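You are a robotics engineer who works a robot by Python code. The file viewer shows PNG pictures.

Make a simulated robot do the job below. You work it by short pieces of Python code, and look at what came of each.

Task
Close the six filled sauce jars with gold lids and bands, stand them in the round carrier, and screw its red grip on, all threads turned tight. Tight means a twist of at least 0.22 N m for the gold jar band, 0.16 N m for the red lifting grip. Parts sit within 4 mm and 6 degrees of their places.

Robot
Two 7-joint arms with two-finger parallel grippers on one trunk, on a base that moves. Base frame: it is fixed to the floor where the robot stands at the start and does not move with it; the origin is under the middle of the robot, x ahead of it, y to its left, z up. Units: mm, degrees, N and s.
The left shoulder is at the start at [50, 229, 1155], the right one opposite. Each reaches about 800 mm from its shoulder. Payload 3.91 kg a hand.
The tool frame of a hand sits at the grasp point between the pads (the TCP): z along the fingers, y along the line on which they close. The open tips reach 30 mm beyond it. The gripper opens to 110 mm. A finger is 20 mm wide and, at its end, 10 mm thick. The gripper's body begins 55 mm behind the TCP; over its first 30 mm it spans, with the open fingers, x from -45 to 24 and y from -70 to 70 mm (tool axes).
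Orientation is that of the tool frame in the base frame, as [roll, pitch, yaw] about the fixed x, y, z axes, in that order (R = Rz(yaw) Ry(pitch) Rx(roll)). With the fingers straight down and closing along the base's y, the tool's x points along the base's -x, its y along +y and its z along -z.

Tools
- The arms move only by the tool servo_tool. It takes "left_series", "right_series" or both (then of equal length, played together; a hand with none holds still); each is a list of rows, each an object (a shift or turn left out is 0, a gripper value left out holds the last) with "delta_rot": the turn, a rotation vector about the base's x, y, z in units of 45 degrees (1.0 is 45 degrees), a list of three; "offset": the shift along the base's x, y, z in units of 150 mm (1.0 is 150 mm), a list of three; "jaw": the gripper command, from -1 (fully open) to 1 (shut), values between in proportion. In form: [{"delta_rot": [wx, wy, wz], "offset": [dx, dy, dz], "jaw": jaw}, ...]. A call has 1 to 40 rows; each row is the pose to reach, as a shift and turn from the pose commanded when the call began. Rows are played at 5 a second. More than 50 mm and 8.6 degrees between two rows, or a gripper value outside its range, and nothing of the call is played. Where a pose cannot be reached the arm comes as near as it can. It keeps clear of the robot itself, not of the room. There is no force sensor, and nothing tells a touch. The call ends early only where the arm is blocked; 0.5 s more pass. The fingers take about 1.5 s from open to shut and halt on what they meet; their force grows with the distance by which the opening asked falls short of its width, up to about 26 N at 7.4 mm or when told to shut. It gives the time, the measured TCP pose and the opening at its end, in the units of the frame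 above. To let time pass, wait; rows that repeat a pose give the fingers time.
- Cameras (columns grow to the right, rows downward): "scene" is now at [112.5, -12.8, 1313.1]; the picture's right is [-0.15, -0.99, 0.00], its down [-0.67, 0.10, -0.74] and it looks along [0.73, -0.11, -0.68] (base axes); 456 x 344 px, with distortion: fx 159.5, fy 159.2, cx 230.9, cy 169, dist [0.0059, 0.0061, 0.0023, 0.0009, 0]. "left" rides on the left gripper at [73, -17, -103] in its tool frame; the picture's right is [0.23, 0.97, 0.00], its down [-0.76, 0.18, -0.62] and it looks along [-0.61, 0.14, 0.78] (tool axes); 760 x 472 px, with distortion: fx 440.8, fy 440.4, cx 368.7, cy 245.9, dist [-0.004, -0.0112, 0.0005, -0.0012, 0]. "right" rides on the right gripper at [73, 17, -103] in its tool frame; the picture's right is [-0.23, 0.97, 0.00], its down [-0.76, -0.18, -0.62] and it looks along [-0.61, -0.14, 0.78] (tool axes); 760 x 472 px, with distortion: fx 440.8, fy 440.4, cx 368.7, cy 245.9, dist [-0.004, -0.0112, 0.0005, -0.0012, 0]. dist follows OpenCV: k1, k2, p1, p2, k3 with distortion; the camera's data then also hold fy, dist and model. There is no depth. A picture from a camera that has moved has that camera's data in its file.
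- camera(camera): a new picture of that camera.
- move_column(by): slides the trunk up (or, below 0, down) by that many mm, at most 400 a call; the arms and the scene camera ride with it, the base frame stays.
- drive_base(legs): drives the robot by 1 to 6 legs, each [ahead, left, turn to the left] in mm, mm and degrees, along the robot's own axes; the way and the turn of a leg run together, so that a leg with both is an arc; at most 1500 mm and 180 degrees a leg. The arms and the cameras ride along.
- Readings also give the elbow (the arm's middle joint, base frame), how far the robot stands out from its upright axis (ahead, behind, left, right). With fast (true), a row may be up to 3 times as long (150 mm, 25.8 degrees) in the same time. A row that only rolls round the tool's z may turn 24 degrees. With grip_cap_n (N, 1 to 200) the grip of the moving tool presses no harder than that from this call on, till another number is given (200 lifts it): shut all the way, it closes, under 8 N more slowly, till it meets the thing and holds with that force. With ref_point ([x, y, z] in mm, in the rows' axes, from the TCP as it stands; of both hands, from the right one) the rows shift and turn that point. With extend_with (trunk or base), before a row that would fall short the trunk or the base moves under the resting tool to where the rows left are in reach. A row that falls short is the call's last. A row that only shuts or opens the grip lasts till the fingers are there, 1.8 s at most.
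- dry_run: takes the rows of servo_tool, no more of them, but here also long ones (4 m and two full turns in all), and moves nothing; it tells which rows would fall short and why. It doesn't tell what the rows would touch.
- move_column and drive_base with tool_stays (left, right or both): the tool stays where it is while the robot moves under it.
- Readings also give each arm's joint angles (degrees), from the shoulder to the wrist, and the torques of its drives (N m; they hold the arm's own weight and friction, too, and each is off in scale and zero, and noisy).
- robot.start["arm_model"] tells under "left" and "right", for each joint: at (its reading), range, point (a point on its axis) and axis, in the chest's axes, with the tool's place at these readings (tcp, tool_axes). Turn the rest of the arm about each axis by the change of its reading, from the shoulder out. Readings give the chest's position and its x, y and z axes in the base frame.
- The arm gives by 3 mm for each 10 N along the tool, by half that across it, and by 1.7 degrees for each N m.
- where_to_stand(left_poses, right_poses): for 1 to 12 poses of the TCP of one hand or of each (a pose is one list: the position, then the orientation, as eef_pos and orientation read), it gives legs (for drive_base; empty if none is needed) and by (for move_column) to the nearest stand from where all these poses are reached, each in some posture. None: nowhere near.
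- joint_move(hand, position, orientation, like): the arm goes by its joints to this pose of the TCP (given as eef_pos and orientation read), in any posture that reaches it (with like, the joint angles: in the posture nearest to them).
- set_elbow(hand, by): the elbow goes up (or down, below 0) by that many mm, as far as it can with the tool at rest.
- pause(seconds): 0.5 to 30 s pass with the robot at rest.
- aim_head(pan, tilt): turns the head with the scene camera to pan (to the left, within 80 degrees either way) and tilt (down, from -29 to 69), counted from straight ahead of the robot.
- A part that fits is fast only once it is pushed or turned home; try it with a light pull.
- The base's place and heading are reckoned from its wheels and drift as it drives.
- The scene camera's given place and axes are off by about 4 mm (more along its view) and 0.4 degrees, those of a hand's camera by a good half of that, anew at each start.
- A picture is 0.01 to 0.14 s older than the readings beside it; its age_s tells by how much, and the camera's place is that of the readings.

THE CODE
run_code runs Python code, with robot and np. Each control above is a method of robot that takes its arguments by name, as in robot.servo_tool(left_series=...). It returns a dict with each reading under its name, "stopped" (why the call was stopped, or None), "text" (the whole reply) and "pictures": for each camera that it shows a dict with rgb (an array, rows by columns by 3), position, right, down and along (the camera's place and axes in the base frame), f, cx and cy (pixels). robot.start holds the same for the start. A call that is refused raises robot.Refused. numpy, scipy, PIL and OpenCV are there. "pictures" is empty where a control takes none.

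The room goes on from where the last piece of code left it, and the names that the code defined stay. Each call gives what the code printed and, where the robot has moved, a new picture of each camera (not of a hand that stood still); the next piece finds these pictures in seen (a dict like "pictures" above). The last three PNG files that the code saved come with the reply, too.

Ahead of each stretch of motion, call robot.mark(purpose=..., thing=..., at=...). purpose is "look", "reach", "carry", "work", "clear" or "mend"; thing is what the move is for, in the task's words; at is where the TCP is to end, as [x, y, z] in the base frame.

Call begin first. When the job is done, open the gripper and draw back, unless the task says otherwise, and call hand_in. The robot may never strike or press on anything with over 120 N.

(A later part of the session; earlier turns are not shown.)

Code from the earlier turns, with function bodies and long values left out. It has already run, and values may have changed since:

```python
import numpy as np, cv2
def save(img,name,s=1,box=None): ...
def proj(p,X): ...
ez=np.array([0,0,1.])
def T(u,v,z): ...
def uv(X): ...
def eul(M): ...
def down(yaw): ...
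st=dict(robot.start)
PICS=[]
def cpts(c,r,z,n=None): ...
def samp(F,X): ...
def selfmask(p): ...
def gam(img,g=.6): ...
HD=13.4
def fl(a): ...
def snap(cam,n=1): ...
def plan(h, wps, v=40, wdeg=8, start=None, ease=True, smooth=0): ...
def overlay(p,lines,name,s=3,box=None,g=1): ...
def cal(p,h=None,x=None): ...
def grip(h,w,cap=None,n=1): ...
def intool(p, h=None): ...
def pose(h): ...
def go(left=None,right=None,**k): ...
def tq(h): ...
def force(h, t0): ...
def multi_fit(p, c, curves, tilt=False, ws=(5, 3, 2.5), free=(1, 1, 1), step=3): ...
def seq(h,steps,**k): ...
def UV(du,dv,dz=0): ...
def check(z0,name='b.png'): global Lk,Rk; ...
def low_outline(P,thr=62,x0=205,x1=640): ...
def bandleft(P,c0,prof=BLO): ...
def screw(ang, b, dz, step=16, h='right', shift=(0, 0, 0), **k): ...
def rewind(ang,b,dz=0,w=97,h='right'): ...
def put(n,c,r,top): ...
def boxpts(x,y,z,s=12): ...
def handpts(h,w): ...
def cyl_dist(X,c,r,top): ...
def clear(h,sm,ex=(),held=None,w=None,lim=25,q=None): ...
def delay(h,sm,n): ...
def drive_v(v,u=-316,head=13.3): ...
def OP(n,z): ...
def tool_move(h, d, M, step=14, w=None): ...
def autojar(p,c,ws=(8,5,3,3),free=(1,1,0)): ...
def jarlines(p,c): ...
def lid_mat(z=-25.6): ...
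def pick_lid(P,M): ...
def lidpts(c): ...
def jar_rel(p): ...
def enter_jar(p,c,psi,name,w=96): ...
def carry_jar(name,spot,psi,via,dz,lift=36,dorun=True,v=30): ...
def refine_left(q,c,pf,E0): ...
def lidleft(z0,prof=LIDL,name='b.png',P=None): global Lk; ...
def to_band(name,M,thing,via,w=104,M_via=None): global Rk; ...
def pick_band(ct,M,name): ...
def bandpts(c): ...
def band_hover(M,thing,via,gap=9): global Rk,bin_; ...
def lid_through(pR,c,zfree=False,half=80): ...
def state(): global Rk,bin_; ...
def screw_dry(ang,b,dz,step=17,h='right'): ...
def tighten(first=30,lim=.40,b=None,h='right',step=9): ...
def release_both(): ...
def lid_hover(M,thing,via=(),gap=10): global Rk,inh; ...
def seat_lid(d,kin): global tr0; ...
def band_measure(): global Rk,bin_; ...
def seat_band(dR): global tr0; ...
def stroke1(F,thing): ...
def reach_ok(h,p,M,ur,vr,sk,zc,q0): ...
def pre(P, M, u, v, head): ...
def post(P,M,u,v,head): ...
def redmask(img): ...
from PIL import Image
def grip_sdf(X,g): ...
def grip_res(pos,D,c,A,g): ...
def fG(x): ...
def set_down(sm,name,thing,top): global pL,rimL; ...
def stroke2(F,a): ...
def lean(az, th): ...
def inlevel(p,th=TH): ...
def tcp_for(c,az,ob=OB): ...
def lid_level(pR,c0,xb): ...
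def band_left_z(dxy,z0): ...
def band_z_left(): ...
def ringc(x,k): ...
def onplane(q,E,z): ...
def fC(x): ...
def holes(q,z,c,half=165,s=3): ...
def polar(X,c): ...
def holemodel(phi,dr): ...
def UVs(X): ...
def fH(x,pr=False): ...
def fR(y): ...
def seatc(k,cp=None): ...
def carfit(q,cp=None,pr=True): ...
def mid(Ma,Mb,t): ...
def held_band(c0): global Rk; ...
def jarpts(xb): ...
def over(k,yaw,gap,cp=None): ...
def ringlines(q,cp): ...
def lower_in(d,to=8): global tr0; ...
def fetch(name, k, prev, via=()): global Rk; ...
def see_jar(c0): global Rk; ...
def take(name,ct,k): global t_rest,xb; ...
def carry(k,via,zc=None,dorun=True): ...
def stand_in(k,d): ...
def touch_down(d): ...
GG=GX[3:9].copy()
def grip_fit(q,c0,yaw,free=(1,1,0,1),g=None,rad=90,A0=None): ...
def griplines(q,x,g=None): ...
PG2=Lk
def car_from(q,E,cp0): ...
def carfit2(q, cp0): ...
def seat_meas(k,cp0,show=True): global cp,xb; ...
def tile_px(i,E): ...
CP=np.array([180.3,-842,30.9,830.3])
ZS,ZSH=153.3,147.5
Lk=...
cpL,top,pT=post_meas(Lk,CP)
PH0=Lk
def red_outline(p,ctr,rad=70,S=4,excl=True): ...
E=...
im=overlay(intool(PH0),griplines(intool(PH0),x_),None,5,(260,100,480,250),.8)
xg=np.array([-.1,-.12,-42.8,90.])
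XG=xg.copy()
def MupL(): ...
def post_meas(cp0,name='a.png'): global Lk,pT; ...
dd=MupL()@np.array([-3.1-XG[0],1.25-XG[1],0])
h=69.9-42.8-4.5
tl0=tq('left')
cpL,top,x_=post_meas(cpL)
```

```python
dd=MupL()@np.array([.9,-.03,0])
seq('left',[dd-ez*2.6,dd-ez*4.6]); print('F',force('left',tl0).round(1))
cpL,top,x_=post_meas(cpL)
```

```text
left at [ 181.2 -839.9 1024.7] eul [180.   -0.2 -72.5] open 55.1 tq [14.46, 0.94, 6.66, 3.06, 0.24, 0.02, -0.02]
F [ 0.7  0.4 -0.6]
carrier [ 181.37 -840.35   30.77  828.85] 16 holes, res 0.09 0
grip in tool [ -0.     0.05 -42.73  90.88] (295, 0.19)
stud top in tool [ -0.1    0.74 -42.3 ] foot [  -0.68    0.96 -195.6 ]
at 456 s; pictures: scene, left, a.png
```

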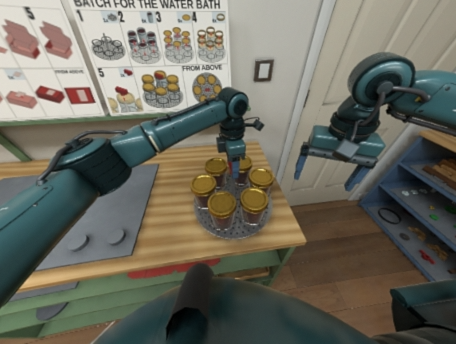

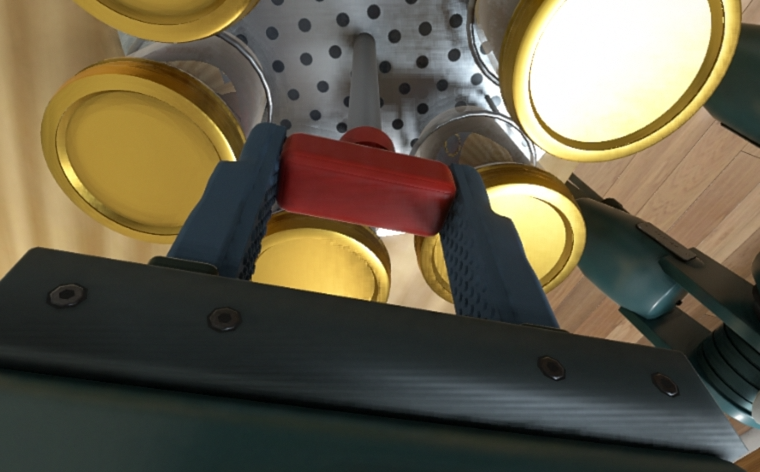

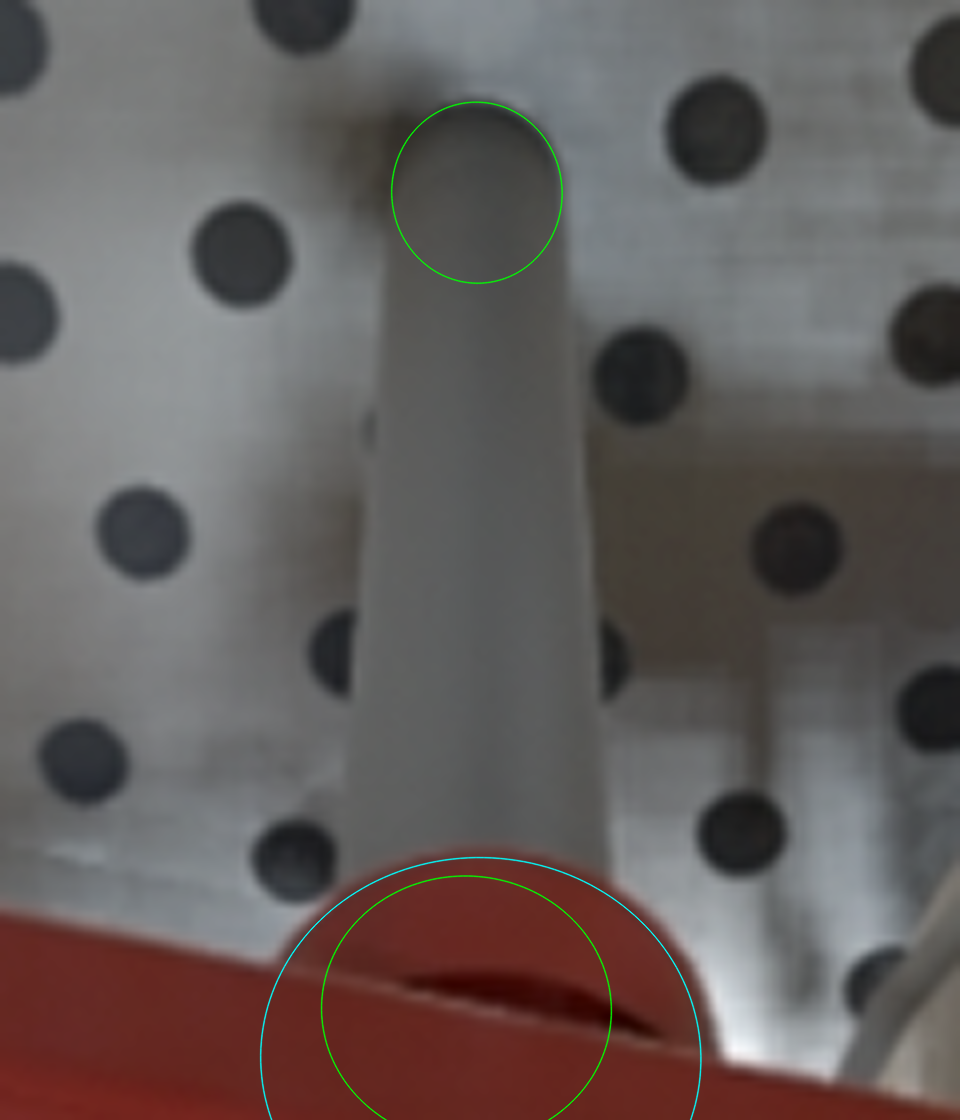

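```python
dd=MupL()@np.array([0,.45,0]); tl0=(tq('left')+tl0)/2
seq('left',[dd-ez*1.4,dd-ez*3.0],grip_cap_n=16); print('F',force('left',tl0).round(1))
cpL,top,x_=post_meas(cpL); print('stud depth in the stem',top[2]-XG[2])
```

```text
left at [ 181.3 -839.6 1023.6] eul [180.   -0.2 -72.4] open 55.4 tq [13.45, -0.37, 6.55, 2.67, 0.35, -0.3, -0.16]
F [ 1.7 -0.5  0.7]
carrier [ 181.33 -839.44   30.8   829.09] 16 holes, res 0.06 0
grip in tool [ -0.1   -0.03 -43.09  90.62] (294, 0.19)
stud top in tool [ -0.27  -0.06 -40.94] foot [  -0.68    0.07 -194.24]
stud depth in the stem 1.8631860465723165
at 457 s; pictures: scene, a.png
```

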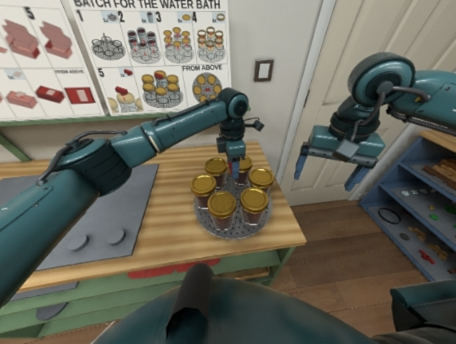

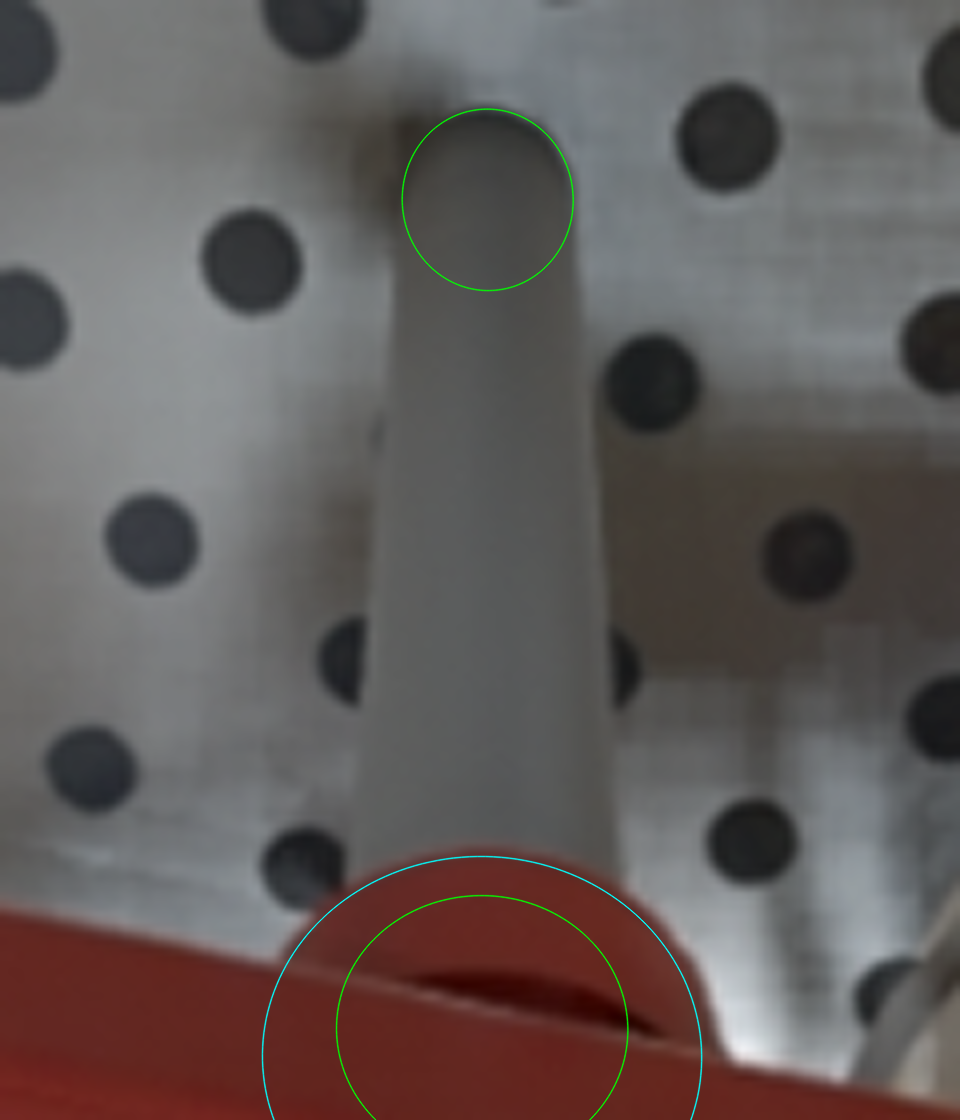

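```python
robot.mark(purpose='work',thing='red lifting grip',at=fl(pose('left')[0]-ez*4))
screw_dry(320,None,4,h='left')
screw(120,(-.2,0),1.,step=15,h='left',shift=(0,0,-1.2)); print('F',force('left',tl0).round(1))
cpL,top,x_=post_meas(cpL); print('stud depth in the stem',top[2]-XG[2])
```

```text
left at [ 183.1 -840.  1023.3] eul [-180.     0.3  167.6] open 54.8 q7 39.8 tq [10.79, 1.13, 4.76, 3.16, 0.79, -1.07, -0.12] | other tq [9.3, -1.15, 4.74, -1.48, 0.02, 0.06, -0.02]
F [ 5.3 -3.7  5.3]
carrier [ 183.56 -841.16   30.8   829.83] 22 holes, res 0.08 0
grip in tool [  0.56  -0.52 -42.12  90.14] (234, 0.09)
stud top in tool [ -0.24   0.11 -40.01] foot [   0.67    0.1  -193.31]
stud depth in the stem 2.788884611672529
at 459 s; pictures: scene, left, a.png
```

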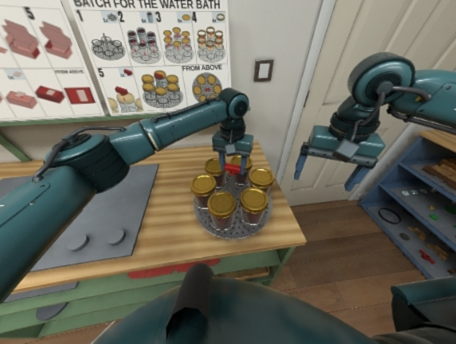

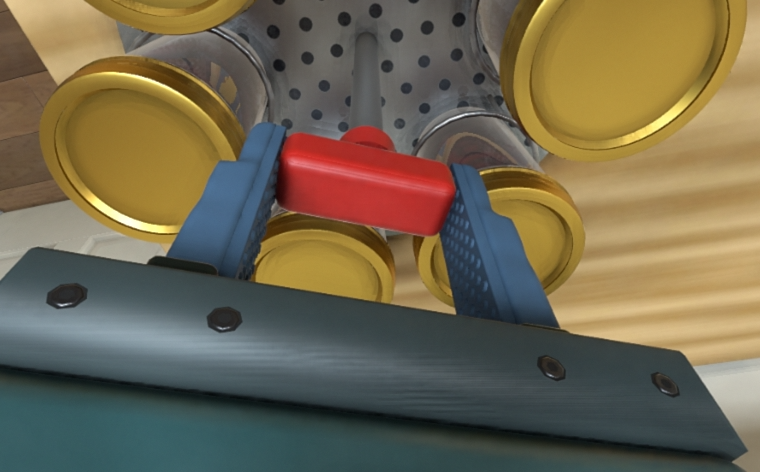

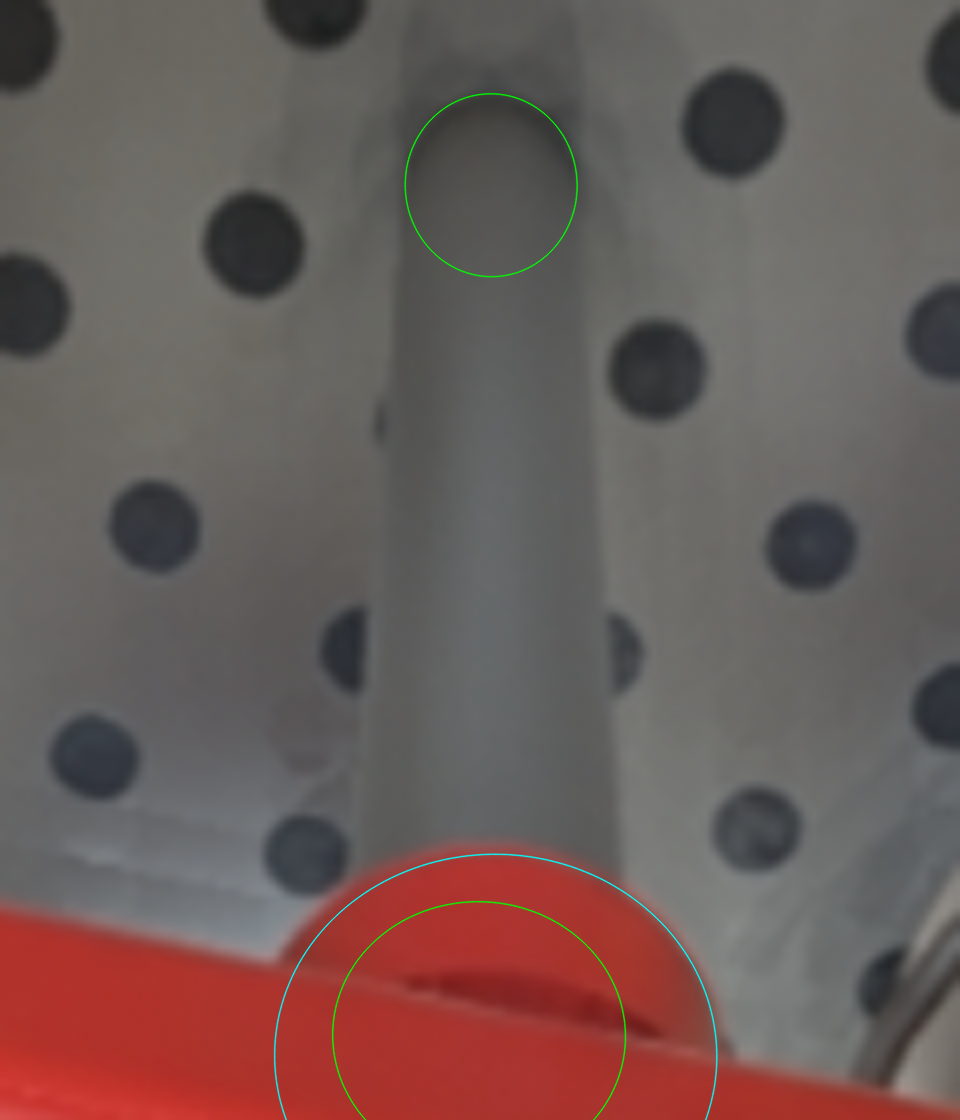

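```python
F=force('left',tl0)
screw(120,(.1,0),.5,step=15,h='left',shift=(F[0]*.22,F[1]*.22,0)); F=force('left',tl0); print('F',F.round(1))
cpL,top,x_=post_meas(cpL); print('stud depth in the stem',top[2]-XG[2])
```

```text
left at [ 180.7 -840.3 1022.4] eul [180.    0.2  47.5] open 54.8 q7 -80.3 tq [12.04, 1.44, 5.67, 2.36, -0.1, 0.37, -0.17] | other tq [9.25, -0.55, 4.94, -1.42, 0.1, 0.08, 0.0]
F [-2.1  1.2  5. ]
carrier [ 180.4  -840.69   30.68  829.67] 15 holes, res 0.07 0
grip in tool [  0.66  -0.63 -41.2   90.71] (278, 0.21)
stud top in tool [ -0.4   -0.11 -39.72] foot [   0.17    0.02 -193.02]
stud depth in the stem 3.0801071059778167
at 461 s; pictures: scene, left, a.png
```

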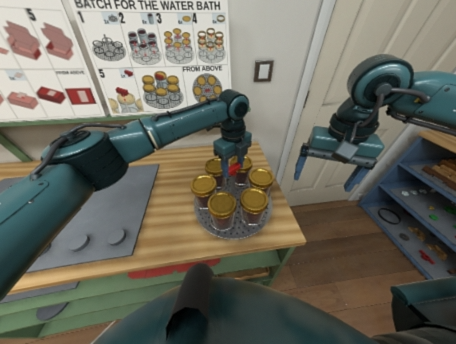

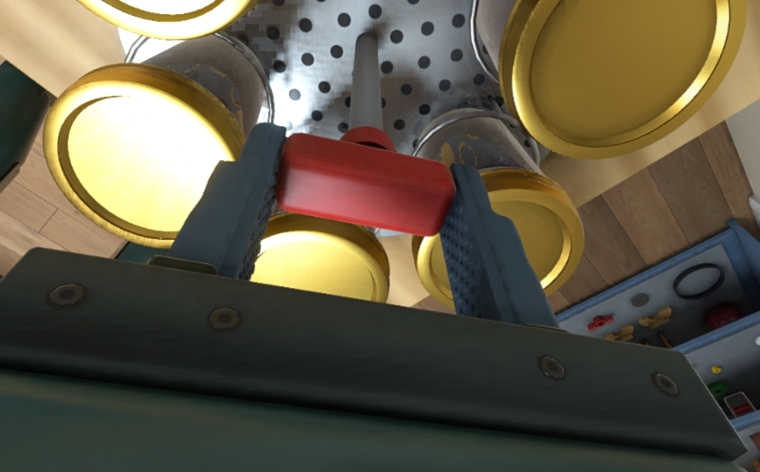

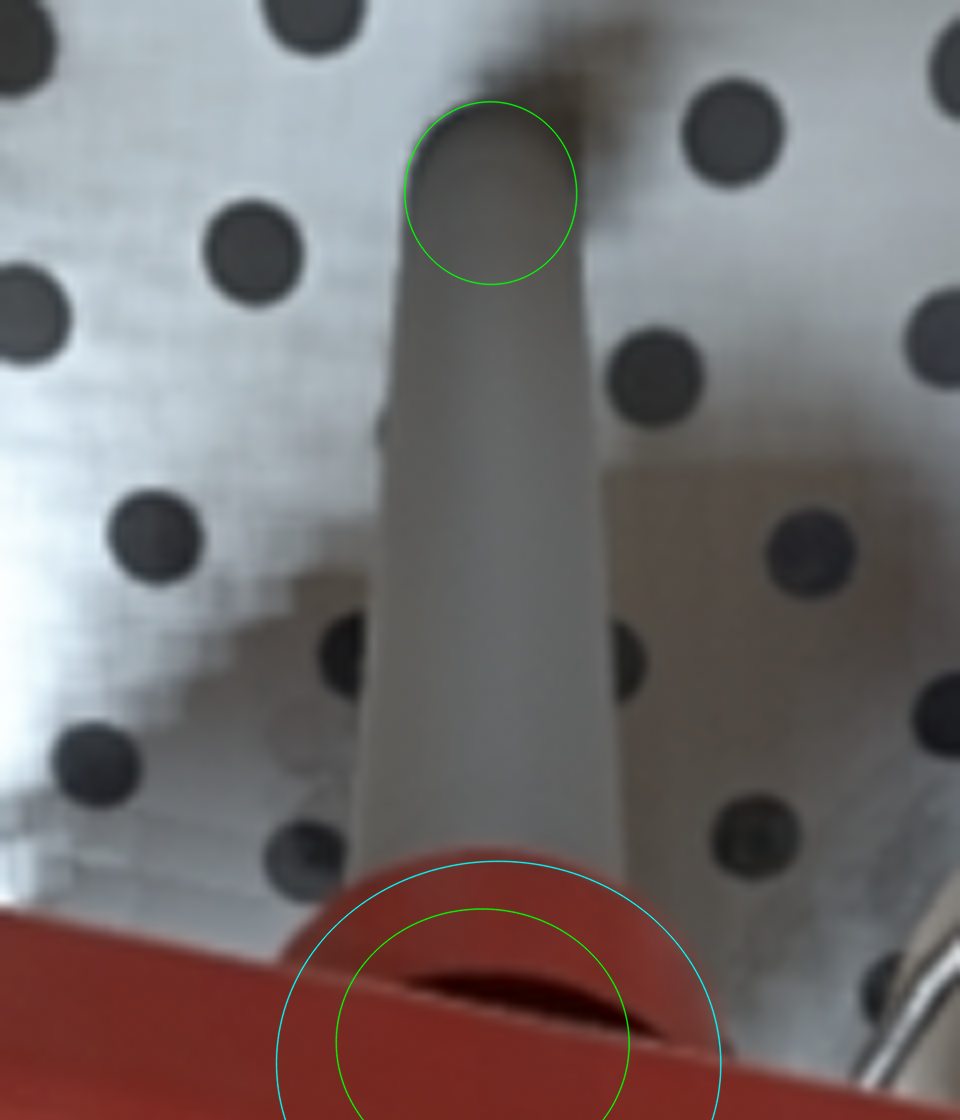

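```python
screw(84,(.1,0),.2,step=14,h='left',shift=(F[0]*.2,F[1]*.2,0)); F=force('left',tl0); print('F',F.round(1))
cpL,top,x_=post_meas(cpL); print('stud depth in the stem',top[2]-XG[2])
```

```text
left at [ 180.9 -839.7 1022.9] eul [180.    0.2 -36.6] open 54.8 q7 -164.4 tq [11.82, -0.14, 5.49, 1.67, -0.06, 0.51, -0.09] | other tq [8.64, -1.06, 4.67, -1.28, 0.0, 0.04, -0.01]
F [-2.4  2.2  5.9]
carrier [ 180.27 -838.95   30.79  830.59] 10 holes, res 0.05 0
grip in tool [ -0.27  -0.18 -42.79  89.5 ] (291, 0.27)
stud top in tool [ -0.27  -0.1  -39.32] foot [   0.36   -0.01 -192.62]
stud depth in the stem 3.4753973585167586
at 463 s; pictures: scene, left, a.png
```

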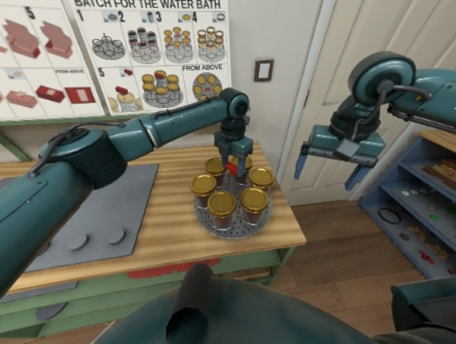

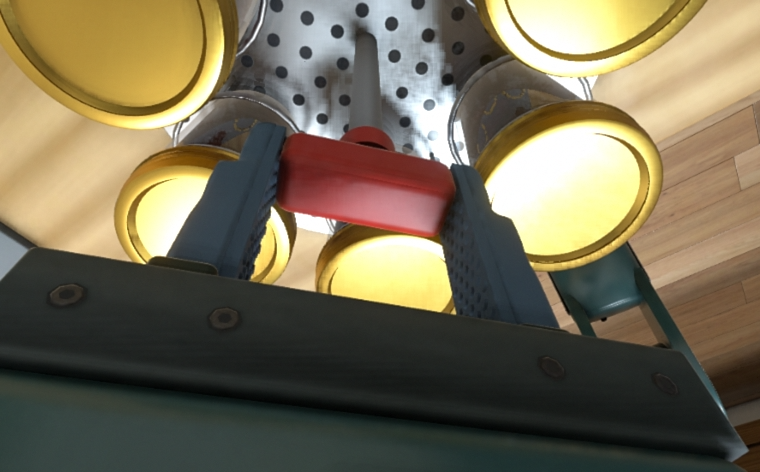

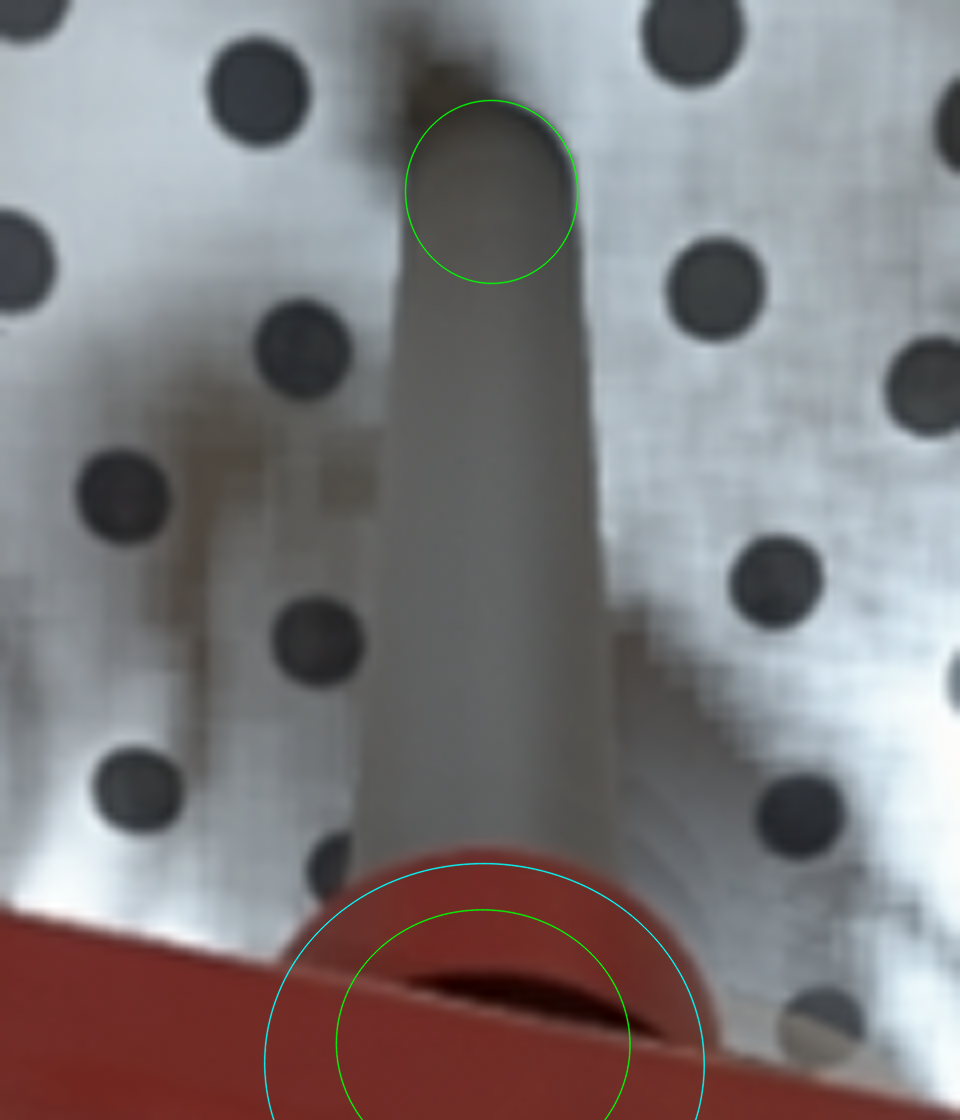

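```python
grip('left',70)
screw(-270,(0,0),-1.2,step=23,h='left',shift=(F[0]*.15,F[1]*.15,0)); tl1=tq('left')
Lk=snap('left',3); pT=intool(Lk); x_,e,E=grip_fit(pT,np.array([0,0,-43.]),0,free=(1,1,1,1)); print('grip in tool',x_,e)
overlay(pT,griplines(pT,x_),'a.png',3,(220,40,520,290),.8)
```

```text
left opening 70.1 tq [14.01, 1.29, 6.72, 2.59, 0.04, -0.1, 0.03]
left at [ 180.7 -839.7 1022.4] eul [ 179.9    0.  -126.3] open 70.1 q7 105.9 tq [13.67, 1.35, 6.83, 3.23, 0.05, -0.22, -0.02] | other tq [8.87, -0.67, 4.8, -1.27, 0.02, 0.05, -0.02]
grip in tool [ -1.03   0.37 -42.7   -0.48] (285, 0.1)
at 466 s; pictures: scene, left, a.png
```

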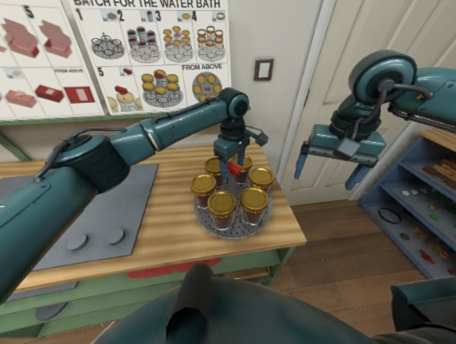

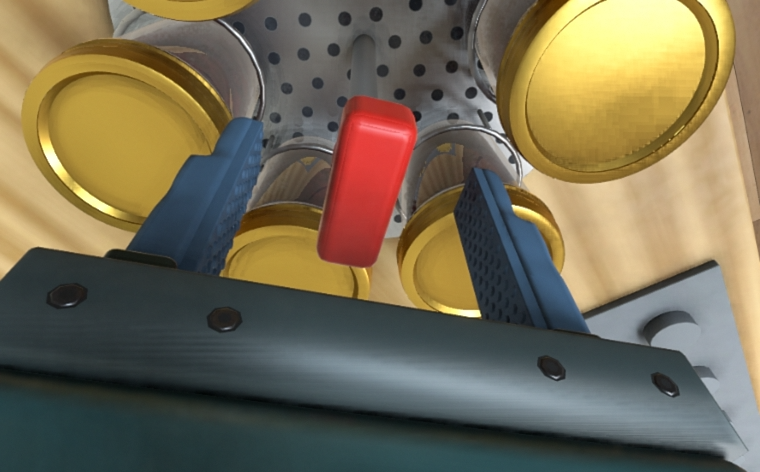

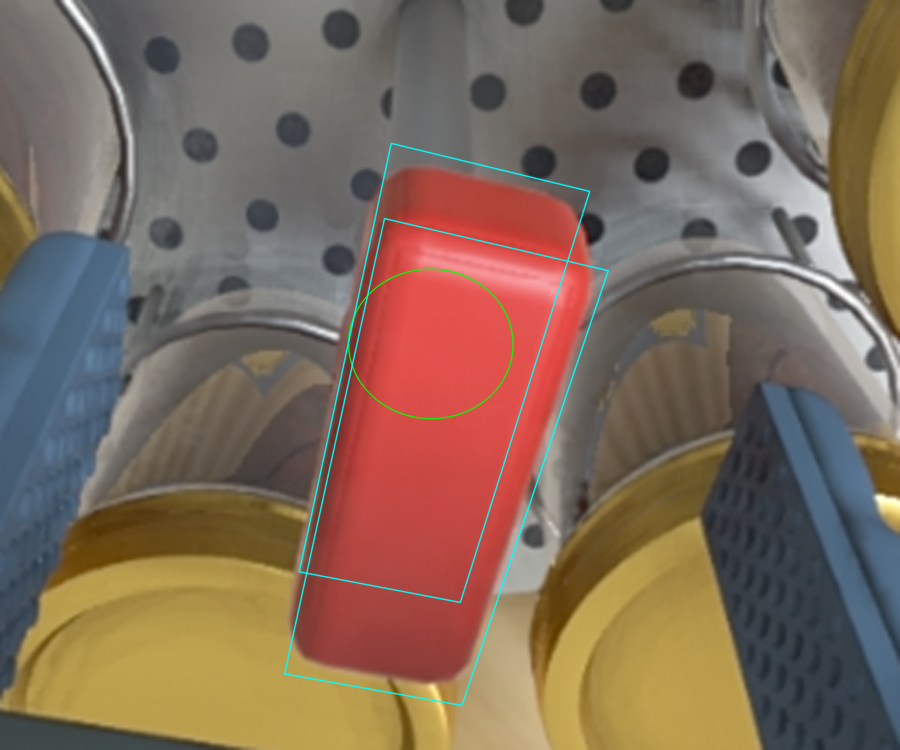

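```python
grip('left',0,20); print('F',force('left',tl1).round(1)); tot=324; bq=(-.9,0)
def turn_on(steps,lim=.36):
    global tot
    for a in steps:
        a=min(a,st['left_joint angles'][6]+167)
        if a<3: print('roll used up'); return False
        F=force('left',tl1); screw(a,bq,a*1.4/360,step=15,h='left',shift=(F[0]*.12,F[1]*.12,0)); tot+=a; print('  total',tot,'twist',tq('left')[6],'F',force('left',tl1).round(1))
        if tq('left')[6]<-lim: return True
    return False
ok=turn_on([36,30,60,60,84]); print(ok)
```

```text
left opening 21.2 tq [14.66, 0.56, 6.58, 3.16, 0.11, -0.29, 0.05]
F [ 0.4 -0.1 -0.8]
left at [ 181.5 -840.7 1021.5] eul [ 180.     0.1 -162.9] open 21.2 q7 69.4 tq [13.14, 0.62, 5.98, 2.04, 0.07, -0.24, -0.11] | other tq [9.1, -0.85, 4.73, -1.32, 0.07, 0.08, 0.0]
  total 360 twist -0.11 F [-0.3 -0.1  2.4]
left at [ 182.1 -840.8 1021.7] eul [179.9   0.2 167.1] open 21.2 q7 39.6 tq [13.64, 0.72, 6.15, 2.82, 0.42, -0.89, -0.14] | other tq [9.08, -1.26, 4.71, -1.25, 0.01, 0.03, 0.0]
  total 390 twist -0.14 F [ 2.9 -2.4  0.2]
left at [ 181.3 -840.7 1021.4] eul [179.9   0.1 107.4] open 21.2 q7 -20.2 tq [12.71, 1.44, 5.93, 2.54, 0.08, -0.59, -0.15] | other tq [8.75, -0.77, 4.84, -1.29, 0.03, 0.03, 0.0]
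  total 450 twist -0.15 F [ 0.7 -1.7  2.2]
left at [ 182.1 -841.5 1021.1] eul [180.    0.2  47.5] open 21.2 q7 -80.3 tq [15.14, 2.59, 6.05, 1.44, -0.2, -0.27, -0.11] | other tq [9.45, -1.36, 4.9, -1.51, 0.07, 0.08, 0.0]
  total 510 twist -0.11 F [-2.  -1.5 -0.2]
left at [ 181.9 -840.9 1021.3] eul [180.    0.3 -36.9] open 21.2 q7 -164.7 tq [15.61, 1.26, 7.5, 2.23, -0.37, 0.62, -0.14] | other tq [9.1, -1.05, 4.78, -1.42, 0.04, 0.05, -0.01]
  total 594 twist -0.14 F [-4.2  2.9 -1.8]
False
at 474 s; pictures: scene, left
```

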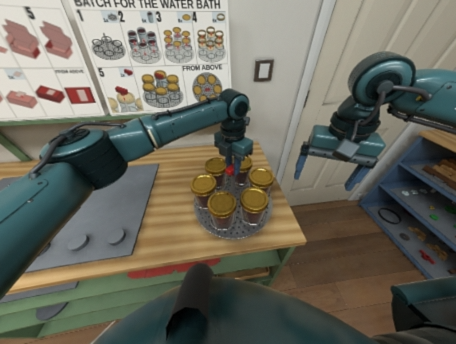

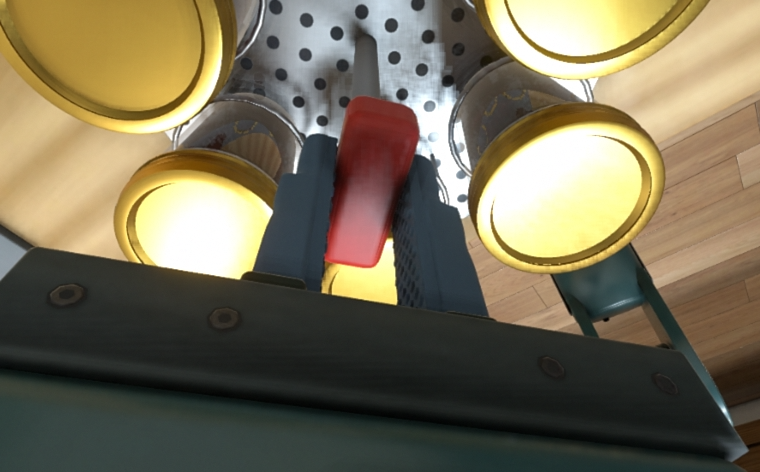

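```python
def depth_meas(yaw0):
    global Lk,pT,cpL
    Lk=snap('left',4); q=cal(Lk); cpL=carfit(q,cpL); pT=intool(Lk); x_,e,E=grip_fit(pT,np.array([-.5,0,-42.7]),yaw0,free=(1,1,1,1))
    top=(q['M_c'].T@(T(cpL[0],cpL[1],cpL[3]+ZS)-q['tcp_c']))*[1,-1,-1]; print('grip in tool',x_,e,'stud top',top,'depth',round(top[2]-x_[2],2)); return x_,top
x_,top=depth_meas(0)
```

```text
carrier [ 180.89 -839.27   30.8   831.  ] 11 holes, res 0.06 0
grip in tool [ -1.55  -0.47 -43.37   0.44] (382, 0.36) stud top [ -0.98  -0.08 -37.21] depth 6.16
at 474 s; pictures: none, as the robot has not moved
```

```python
F=force('left',tl1); grip('left',70)
screw(-270,(-.9,0),0,step=23,h='left',shift=(F[0]*.1,F[1]*.1,0)); tl1=tq('left')
x_,top=depth_meas(90)
if abs(x_[0])<3 and abs(x_[1])<3 and abs(x_[3]-90)<6:
    grip('left',0,20); print('F',force('left',tl1).round(1)); bq=(x_[0],0)
    ok=turn_on([50,35,25,20,40,50,50]); print(ok)
```

```text
left opening 69.8 tq [14.57, 0.76, 6.72, 2.39, 0.07, -0.15, -0.02]
left at [ 181.1 -841.1 1021.4] eul [ 180.     0.1 -126.4] open 69.8 q7 105.9 tq [14.22, 0.45, 7.01, 2.46, 0.01, -0.03, -0.14] | other tq [8.93, -1.4, 4.67, -1.21, -0.02, 0.01, -0.03]
carrier [ 181.9  -840.02   30.82  829.79] 22 holes, res 0.07 1
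grip in tool [ -1.51  -0.36 -42.4   89.76] (336, 0.14) stud top [ -1.96   0.24 -38.25] depth 4.14
left opening 55.4 tq [14.21, 0.58, 6.65, 3.03, 0.14, -0.16, -0.03]
F [ 1.  -0.4  0.2]
left at [ 181.  -840.7 1020.8] eul [-180.     0.1 -176.5] open 55.2 q7 55.9 tq [13.31, 1.13, 5.62, 2.83, 0.18, -0.08, -0.09] | other tq [8.78, -0.61, 4.8, -1.1, 0.05, 0.07, -0.04]
  total 644 twist -0.09 F [ 0.8 -0.3  3.2]
left at [ 180.7 -840.2 1020.2] eul [-180.     0.2  148.3] open 55.2 q7 20.7 tq [12.77, 2.05, 6.04, 2.33, 0.0, -0.41, 0.02] | other tq [8.96, -1.16, 4.76, -1.3, 0.02, 0.02, -0.02]
  total 679 twist 0.02 F [ 0.6 -2.1  2.7]
left at [ 181.1 -840.  1020.5] eul [179.9   0.2 123.5] open 55.2 q7 -4.0 tq [12.57, 1.93, 5.05, 2.78, 0.0, -0.6, -0.1] | other tq [8.9, -1.31, 4.61, -1.31, -0.01, -0.01, -0.02]
  total 704 twist -0.1 F [ 1.3 -2.9  4.2]
left at [ 181.7 -839.4 1020.9] eul [179.9   0.3 103.6] open 55.2 q7 -24.0 tq [13.23, 1.52, 5.98, 1.92, 0.05, -0.76, -0.08] | other tq [8.99, -1.01, 4.67, -1.37, 0.06, 0.04, -0.02]
  total 724 twist -0.08 F [ 1.5 -3.5  1.8]
left at [ 182.3 -838.7 1020. ] eul [-180.     0.3   63.3] open 55.2 q7 -64.8 tq [14.44, 1.57, 6.84, 1.26, -0.59, 0.2, 0.0] | other tq [8.8, -1.26, 4.68, -1.38, -0.05, -0.01, 0.0]
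  total 764 twist 0.0 F [-3.5 -0.3  0.7]
left at [ 183.2 -840.1 1020.2] eul [179.9   0.1  13.4] open 55.2 q7 -114.6 tq [14.31, 0.82, 7.06, 1.68, -0.28, 0.25, -0.11] | other tq [8.91, -1.27, 4.71, -1.35, 0.02, 0.01, -0.01]
  total 814 twist -0.11 F [-2.2  0.6  0.4]
left at [ 182.7 -841.4 1019.7] eul [179.9   0.3 -36.5] open 55.2 q7 -164.7 tq [14.81, 0.38, 7.1, 1.75, -0.19, 0.36, -0.1] | other tq [8.9, -0.74, 4.74, -1.44, 0.02, 0.02, -0.01]
  total 864 twist -0.1 F [-2.1  1.3 -0. ]
False
at 486 s; pictures: scene, left
```

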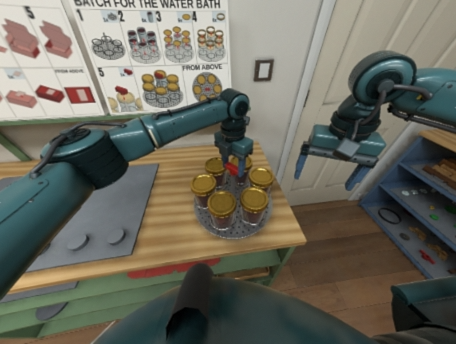

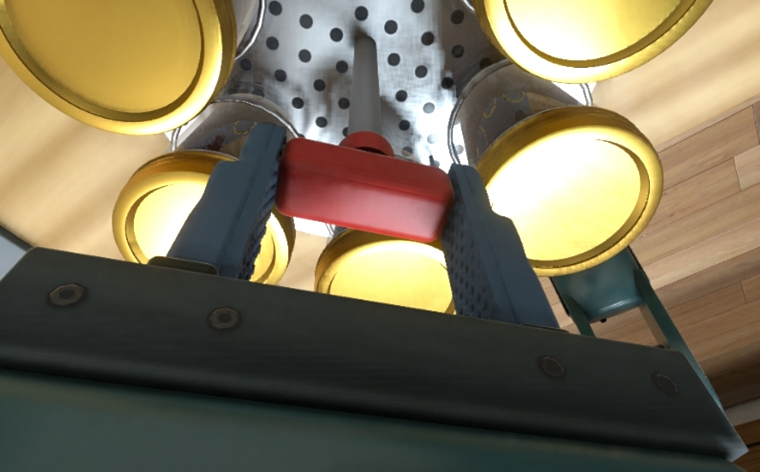

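```python
x_,top=depth_meas(90)
# same wrist angle as after the first stroke: compare the two pictures
ps=[p for p in PICS if p['cam']=='left' and abs(eul(p['M'])[2]+36.6)<1 and abs(uv(p['tcp'])[1]+840)<5]; print(len(ps))
for P in ps:
    q=cal(P); c_=carfit(q,cpL,False); xx,e,E=grip_fit(intool(P),np.array([-.5,0,-42.7]),90 if P is not ps[1] else 0,free=(1,1,1,1)); tp=(q['M_c'].T@(T(c_[0],c_[1],c_[3]+ZS)-q['tcp_c']))*[1,-1,-1]; print(uv(P['tcp']).round(1),xx,e,tp)
Image.fromarray(np.hstack([cv2.resize(gam(P['rgb'],.8)[10:260,270:470],None,fx=3,fy=3,interpolation=cv2.INTER_CUBIC) for P in (ps[0],ps[-1])])).save('a.png')
```

```text
carrier [ 181.63 -839.8    30.89  828.96] 12 holes, res 0.07 0
grip in tool [ -1.93  -0.2  -42.22  88.94] (289, 0.28) stud top [ -1.88  -0.07 -36.79] depth 5.43
3
[ 181.2 -840.2 1022.5] [ -0.27  -0.18 -42.79  89.5 ] (291, 0.27) [ -0.33  -0.09 -39.61]
[ 182.  -841.7 1021.1] [ -1.55  -0.47 -43.37   0.44] (382, 0.36) [ -1.07  -0.07 -37.61]
[ 182.3 -841.4 1020.3] [ -1.93  -0.2  -42.22  88.94] (289, 0.28) [ -1.9   -0.07 -36.85]
at 486 s; pictures: a.png
```

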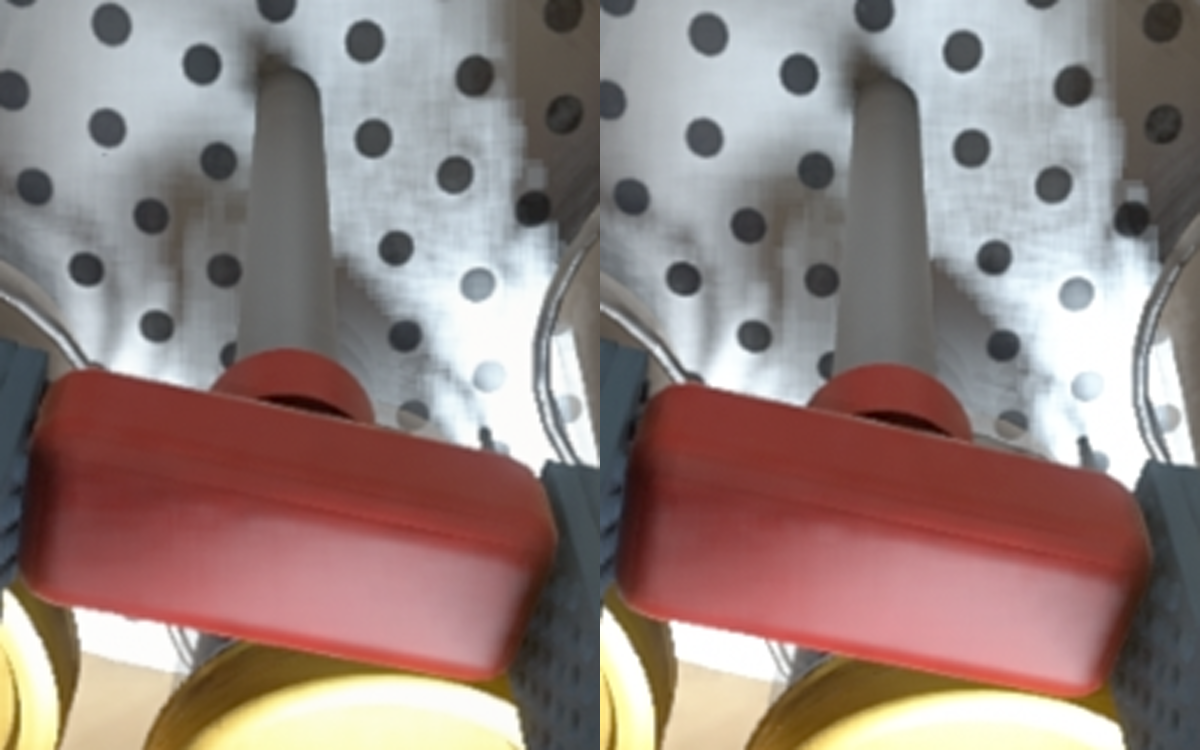

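```python
F=force('left',tl1); sh=MupL()@np.array([x_[0],0,0])+F*[.1,.1,0]; grip('left',70)
screw(-270,(0,0),0,step=23,h='left',shift=tuple(sh)); tl1=tq('left')
x_,top=depth_meas(0)
if abs(x_[0])<3 and abs(x_[1])<3 and abs(x_[3])<6:
    grip('left',0,20); print('F',force('left',tl1).round(1)); bq=(x_[0],0)
    ok=turn_on([60,60,60,30,30,30]); print(ok)
```

```text
left opening 70.1 tq [15.24, 0.61, 6.66, 2.22, 0.08, 0.01, 0.05]
left at [ 181.4 -839.7 1019.4] eul [ 179.9    0.2 -126.4] open 70.1 q7 105.9 tq [15.49, 0.43, 6.78, 2.81, 0.11, -0.25, -0.06] | other tq [8.93, -1.53, 4.49, -1.3, -0.04, -0.04, -0.02]
carrier [ 183.23 -839.2    30.76  830.14] 19 holes, res 0.09 1
grip in tool [ -1.1    0.38 -41.46  -0.98] (287, 0.09) stud top [ -1.21   0.96 -35.77] depth 5.69
left opening 21.4 tq [13.77, 1.42, 6.31, 2.84, 0.42, -0.99, -0.03]
F [ 2.9 -3.   1.5]
left at [ 181.7 -840.4 1018.2] eul [-179.8    0.1  173.4] open 21.4 q7 45.9 tq [13.78, 0.59, 6.31, 3.06, 0.51, -0.88, -0.14] | other tq [8.74, -1.28, 4.81, -1.39, 0.0, -0.01, -0.02]
  total 924 twist -0.14 F [ 3.2 -2.2  1.6]
left at [ 181.8 -840.8 1018. ] eul [-179.8    0.   113.4] open 21.4 q7 -14.5 tq [15.92, 1.44, 7.07, 2.64, -0.34, -0.31, -0.04] | other tq [9.34, -0.71, 4.76, -1.39, 0.07, 0.07, -0.01]
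  total 984 twist -0.04 F [-1.7 -1.  -1. ]
left at [ 182.2 -839.6 1018.9] eul [-179.9    0.1   53.1] open 21.4 q7 -74.7 tq [15.59, 3.34, 6.72, 0.68, -0.96, -0.26, -0.07] | other tq [8.4, -1.07, 4.5, -1.22, -0.08, -0.08, -0.01]
  total 1044 twist -0.07 F [-5.3 -2.4  0.3]
left at [ 182.2 -839.5 1019. ] eul [-179.8    0.2   24. ] open 21.4 q7 -103.9 tq [16.44, 2.44, 7.96, 1.52, -0.53, -0.16, -0.32] | other tq [9.06, -0.83, 4.77, -1.34, 0.04, 0.03, -0.04]
  total 1074 twist -0.32 F [-3.5 -1.1 -2.8]
left at [ 184.4 -840.1 1018.6] eul [-179.9    0.1   -4.5] open 30.2 q7 -132.7 tq [16.08, -0.65, 7.71, 4.22, 0.32, 0.2, -1.33] | other tq [8.97, -0.77, 4.78, -1.37, 0.01, 0.01, 0.01]
  total 1104 twist -1.33 F [ 0.5  2.8 -1.7]
True
at 496 s; pictures: scene, left
```

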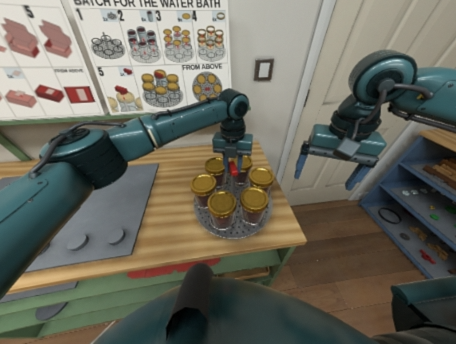

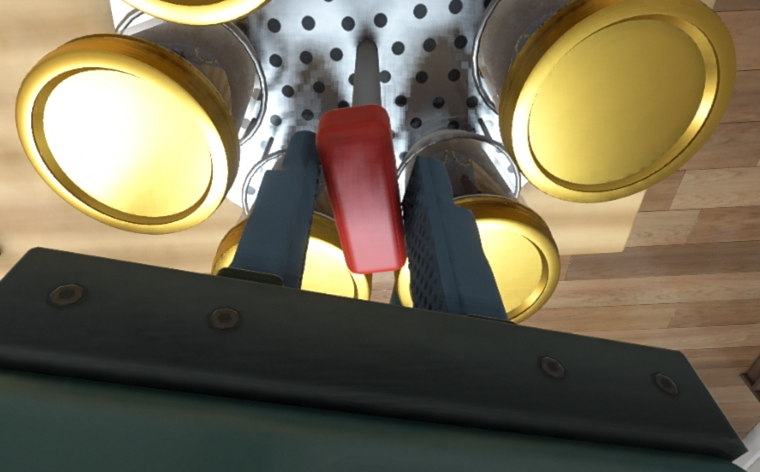

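```python
robot.mark(purpose='clear',thing='red lifting grip',at=fl(T(120,-640,1090)))
grip('left',72); x_,top=depth_meas(22)
overlay(pT,griplines(pT,x_),'a.png',3,(220,40,520,290),.8)
print(eul(pose('left')[1])[2]+x_[3])
```

```text
left opening 71.9 tq [13.67, 1.39, 6.62, 1.99, 0.1, -0.11, -0.08]
carrier [ 178.99 -840.01   30.79  829.27] 9 holes, res 0.1 0
grip in tool [ -2.16   0.05 -42.3   24.3 ] (287, 0.12) stud top [ -2.41  -0.38 -36.68] depth 5.63
17.740750205155333
at 497 s; pictures: scene, left, a.png
```

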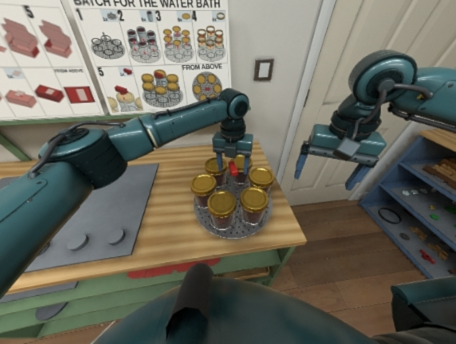

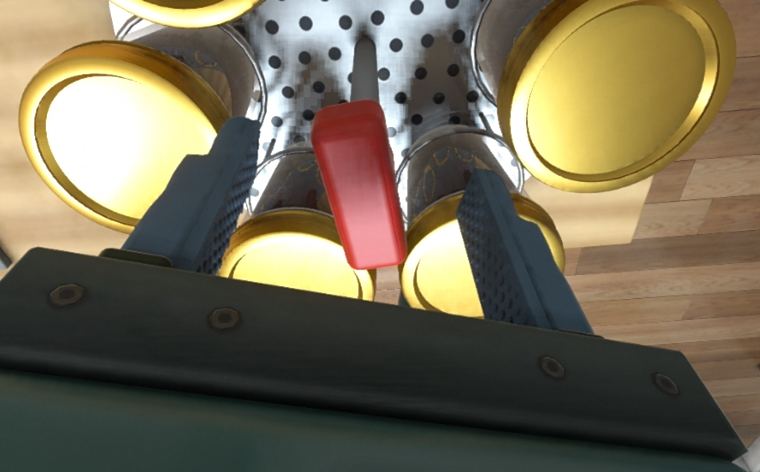

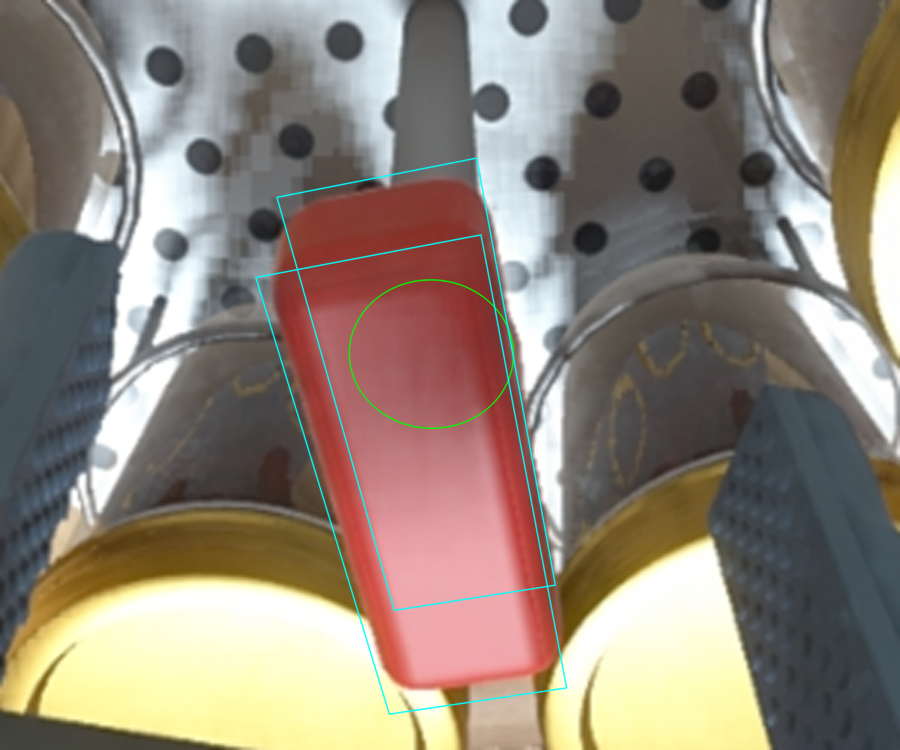

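```python
put('grip',T(CP[0],CP[1],0),30,1012)
pl,Ml=pose('left')
sm=plan('left',[(pl+ez*45,None,72,18),(T(165,-770,1095),down(HD+40),85,30),(T(135,-680,1105),down(HD+100),100,34)],smooth=1.1); clear('left',sm,lim=35)
robot.mark(purpose='clear',thing='red lifting grip',at=fl(sm[-1][0])); go(left=sm)
Lf=snap('left',4); Sf=snap('scene',4); Rf=snap('right',4); save(Sf['rgb'],'b.png',8,(170,135,300,255)); save(gam(Lf['rgb'],.9),'a.png',2)
```

```text
sim end [  96.   26.  -79.   96.   97. -103.  -10.] max err 0.0 elb [  19. -412. 1224.]
left clearance {'post': (29.3, 'hand', 0), 'grip': (3.8, 'hand', 1)}
left at [ 135.8 -680.2 1104.4] err [ 0.8  0.  -0.6] [-0.1 -0.   0.2] open 99.6 q [97.1, 26.5, -81.1, 95.1, 97.6, -101.3, -9.9] tq [12.8, 1.12, 7.37, 1.28, 0.12, -0.18, -0.1] elb [  15. -413. 1232.]
at 502 s; pictures: scene, left, b.png, a.png
```

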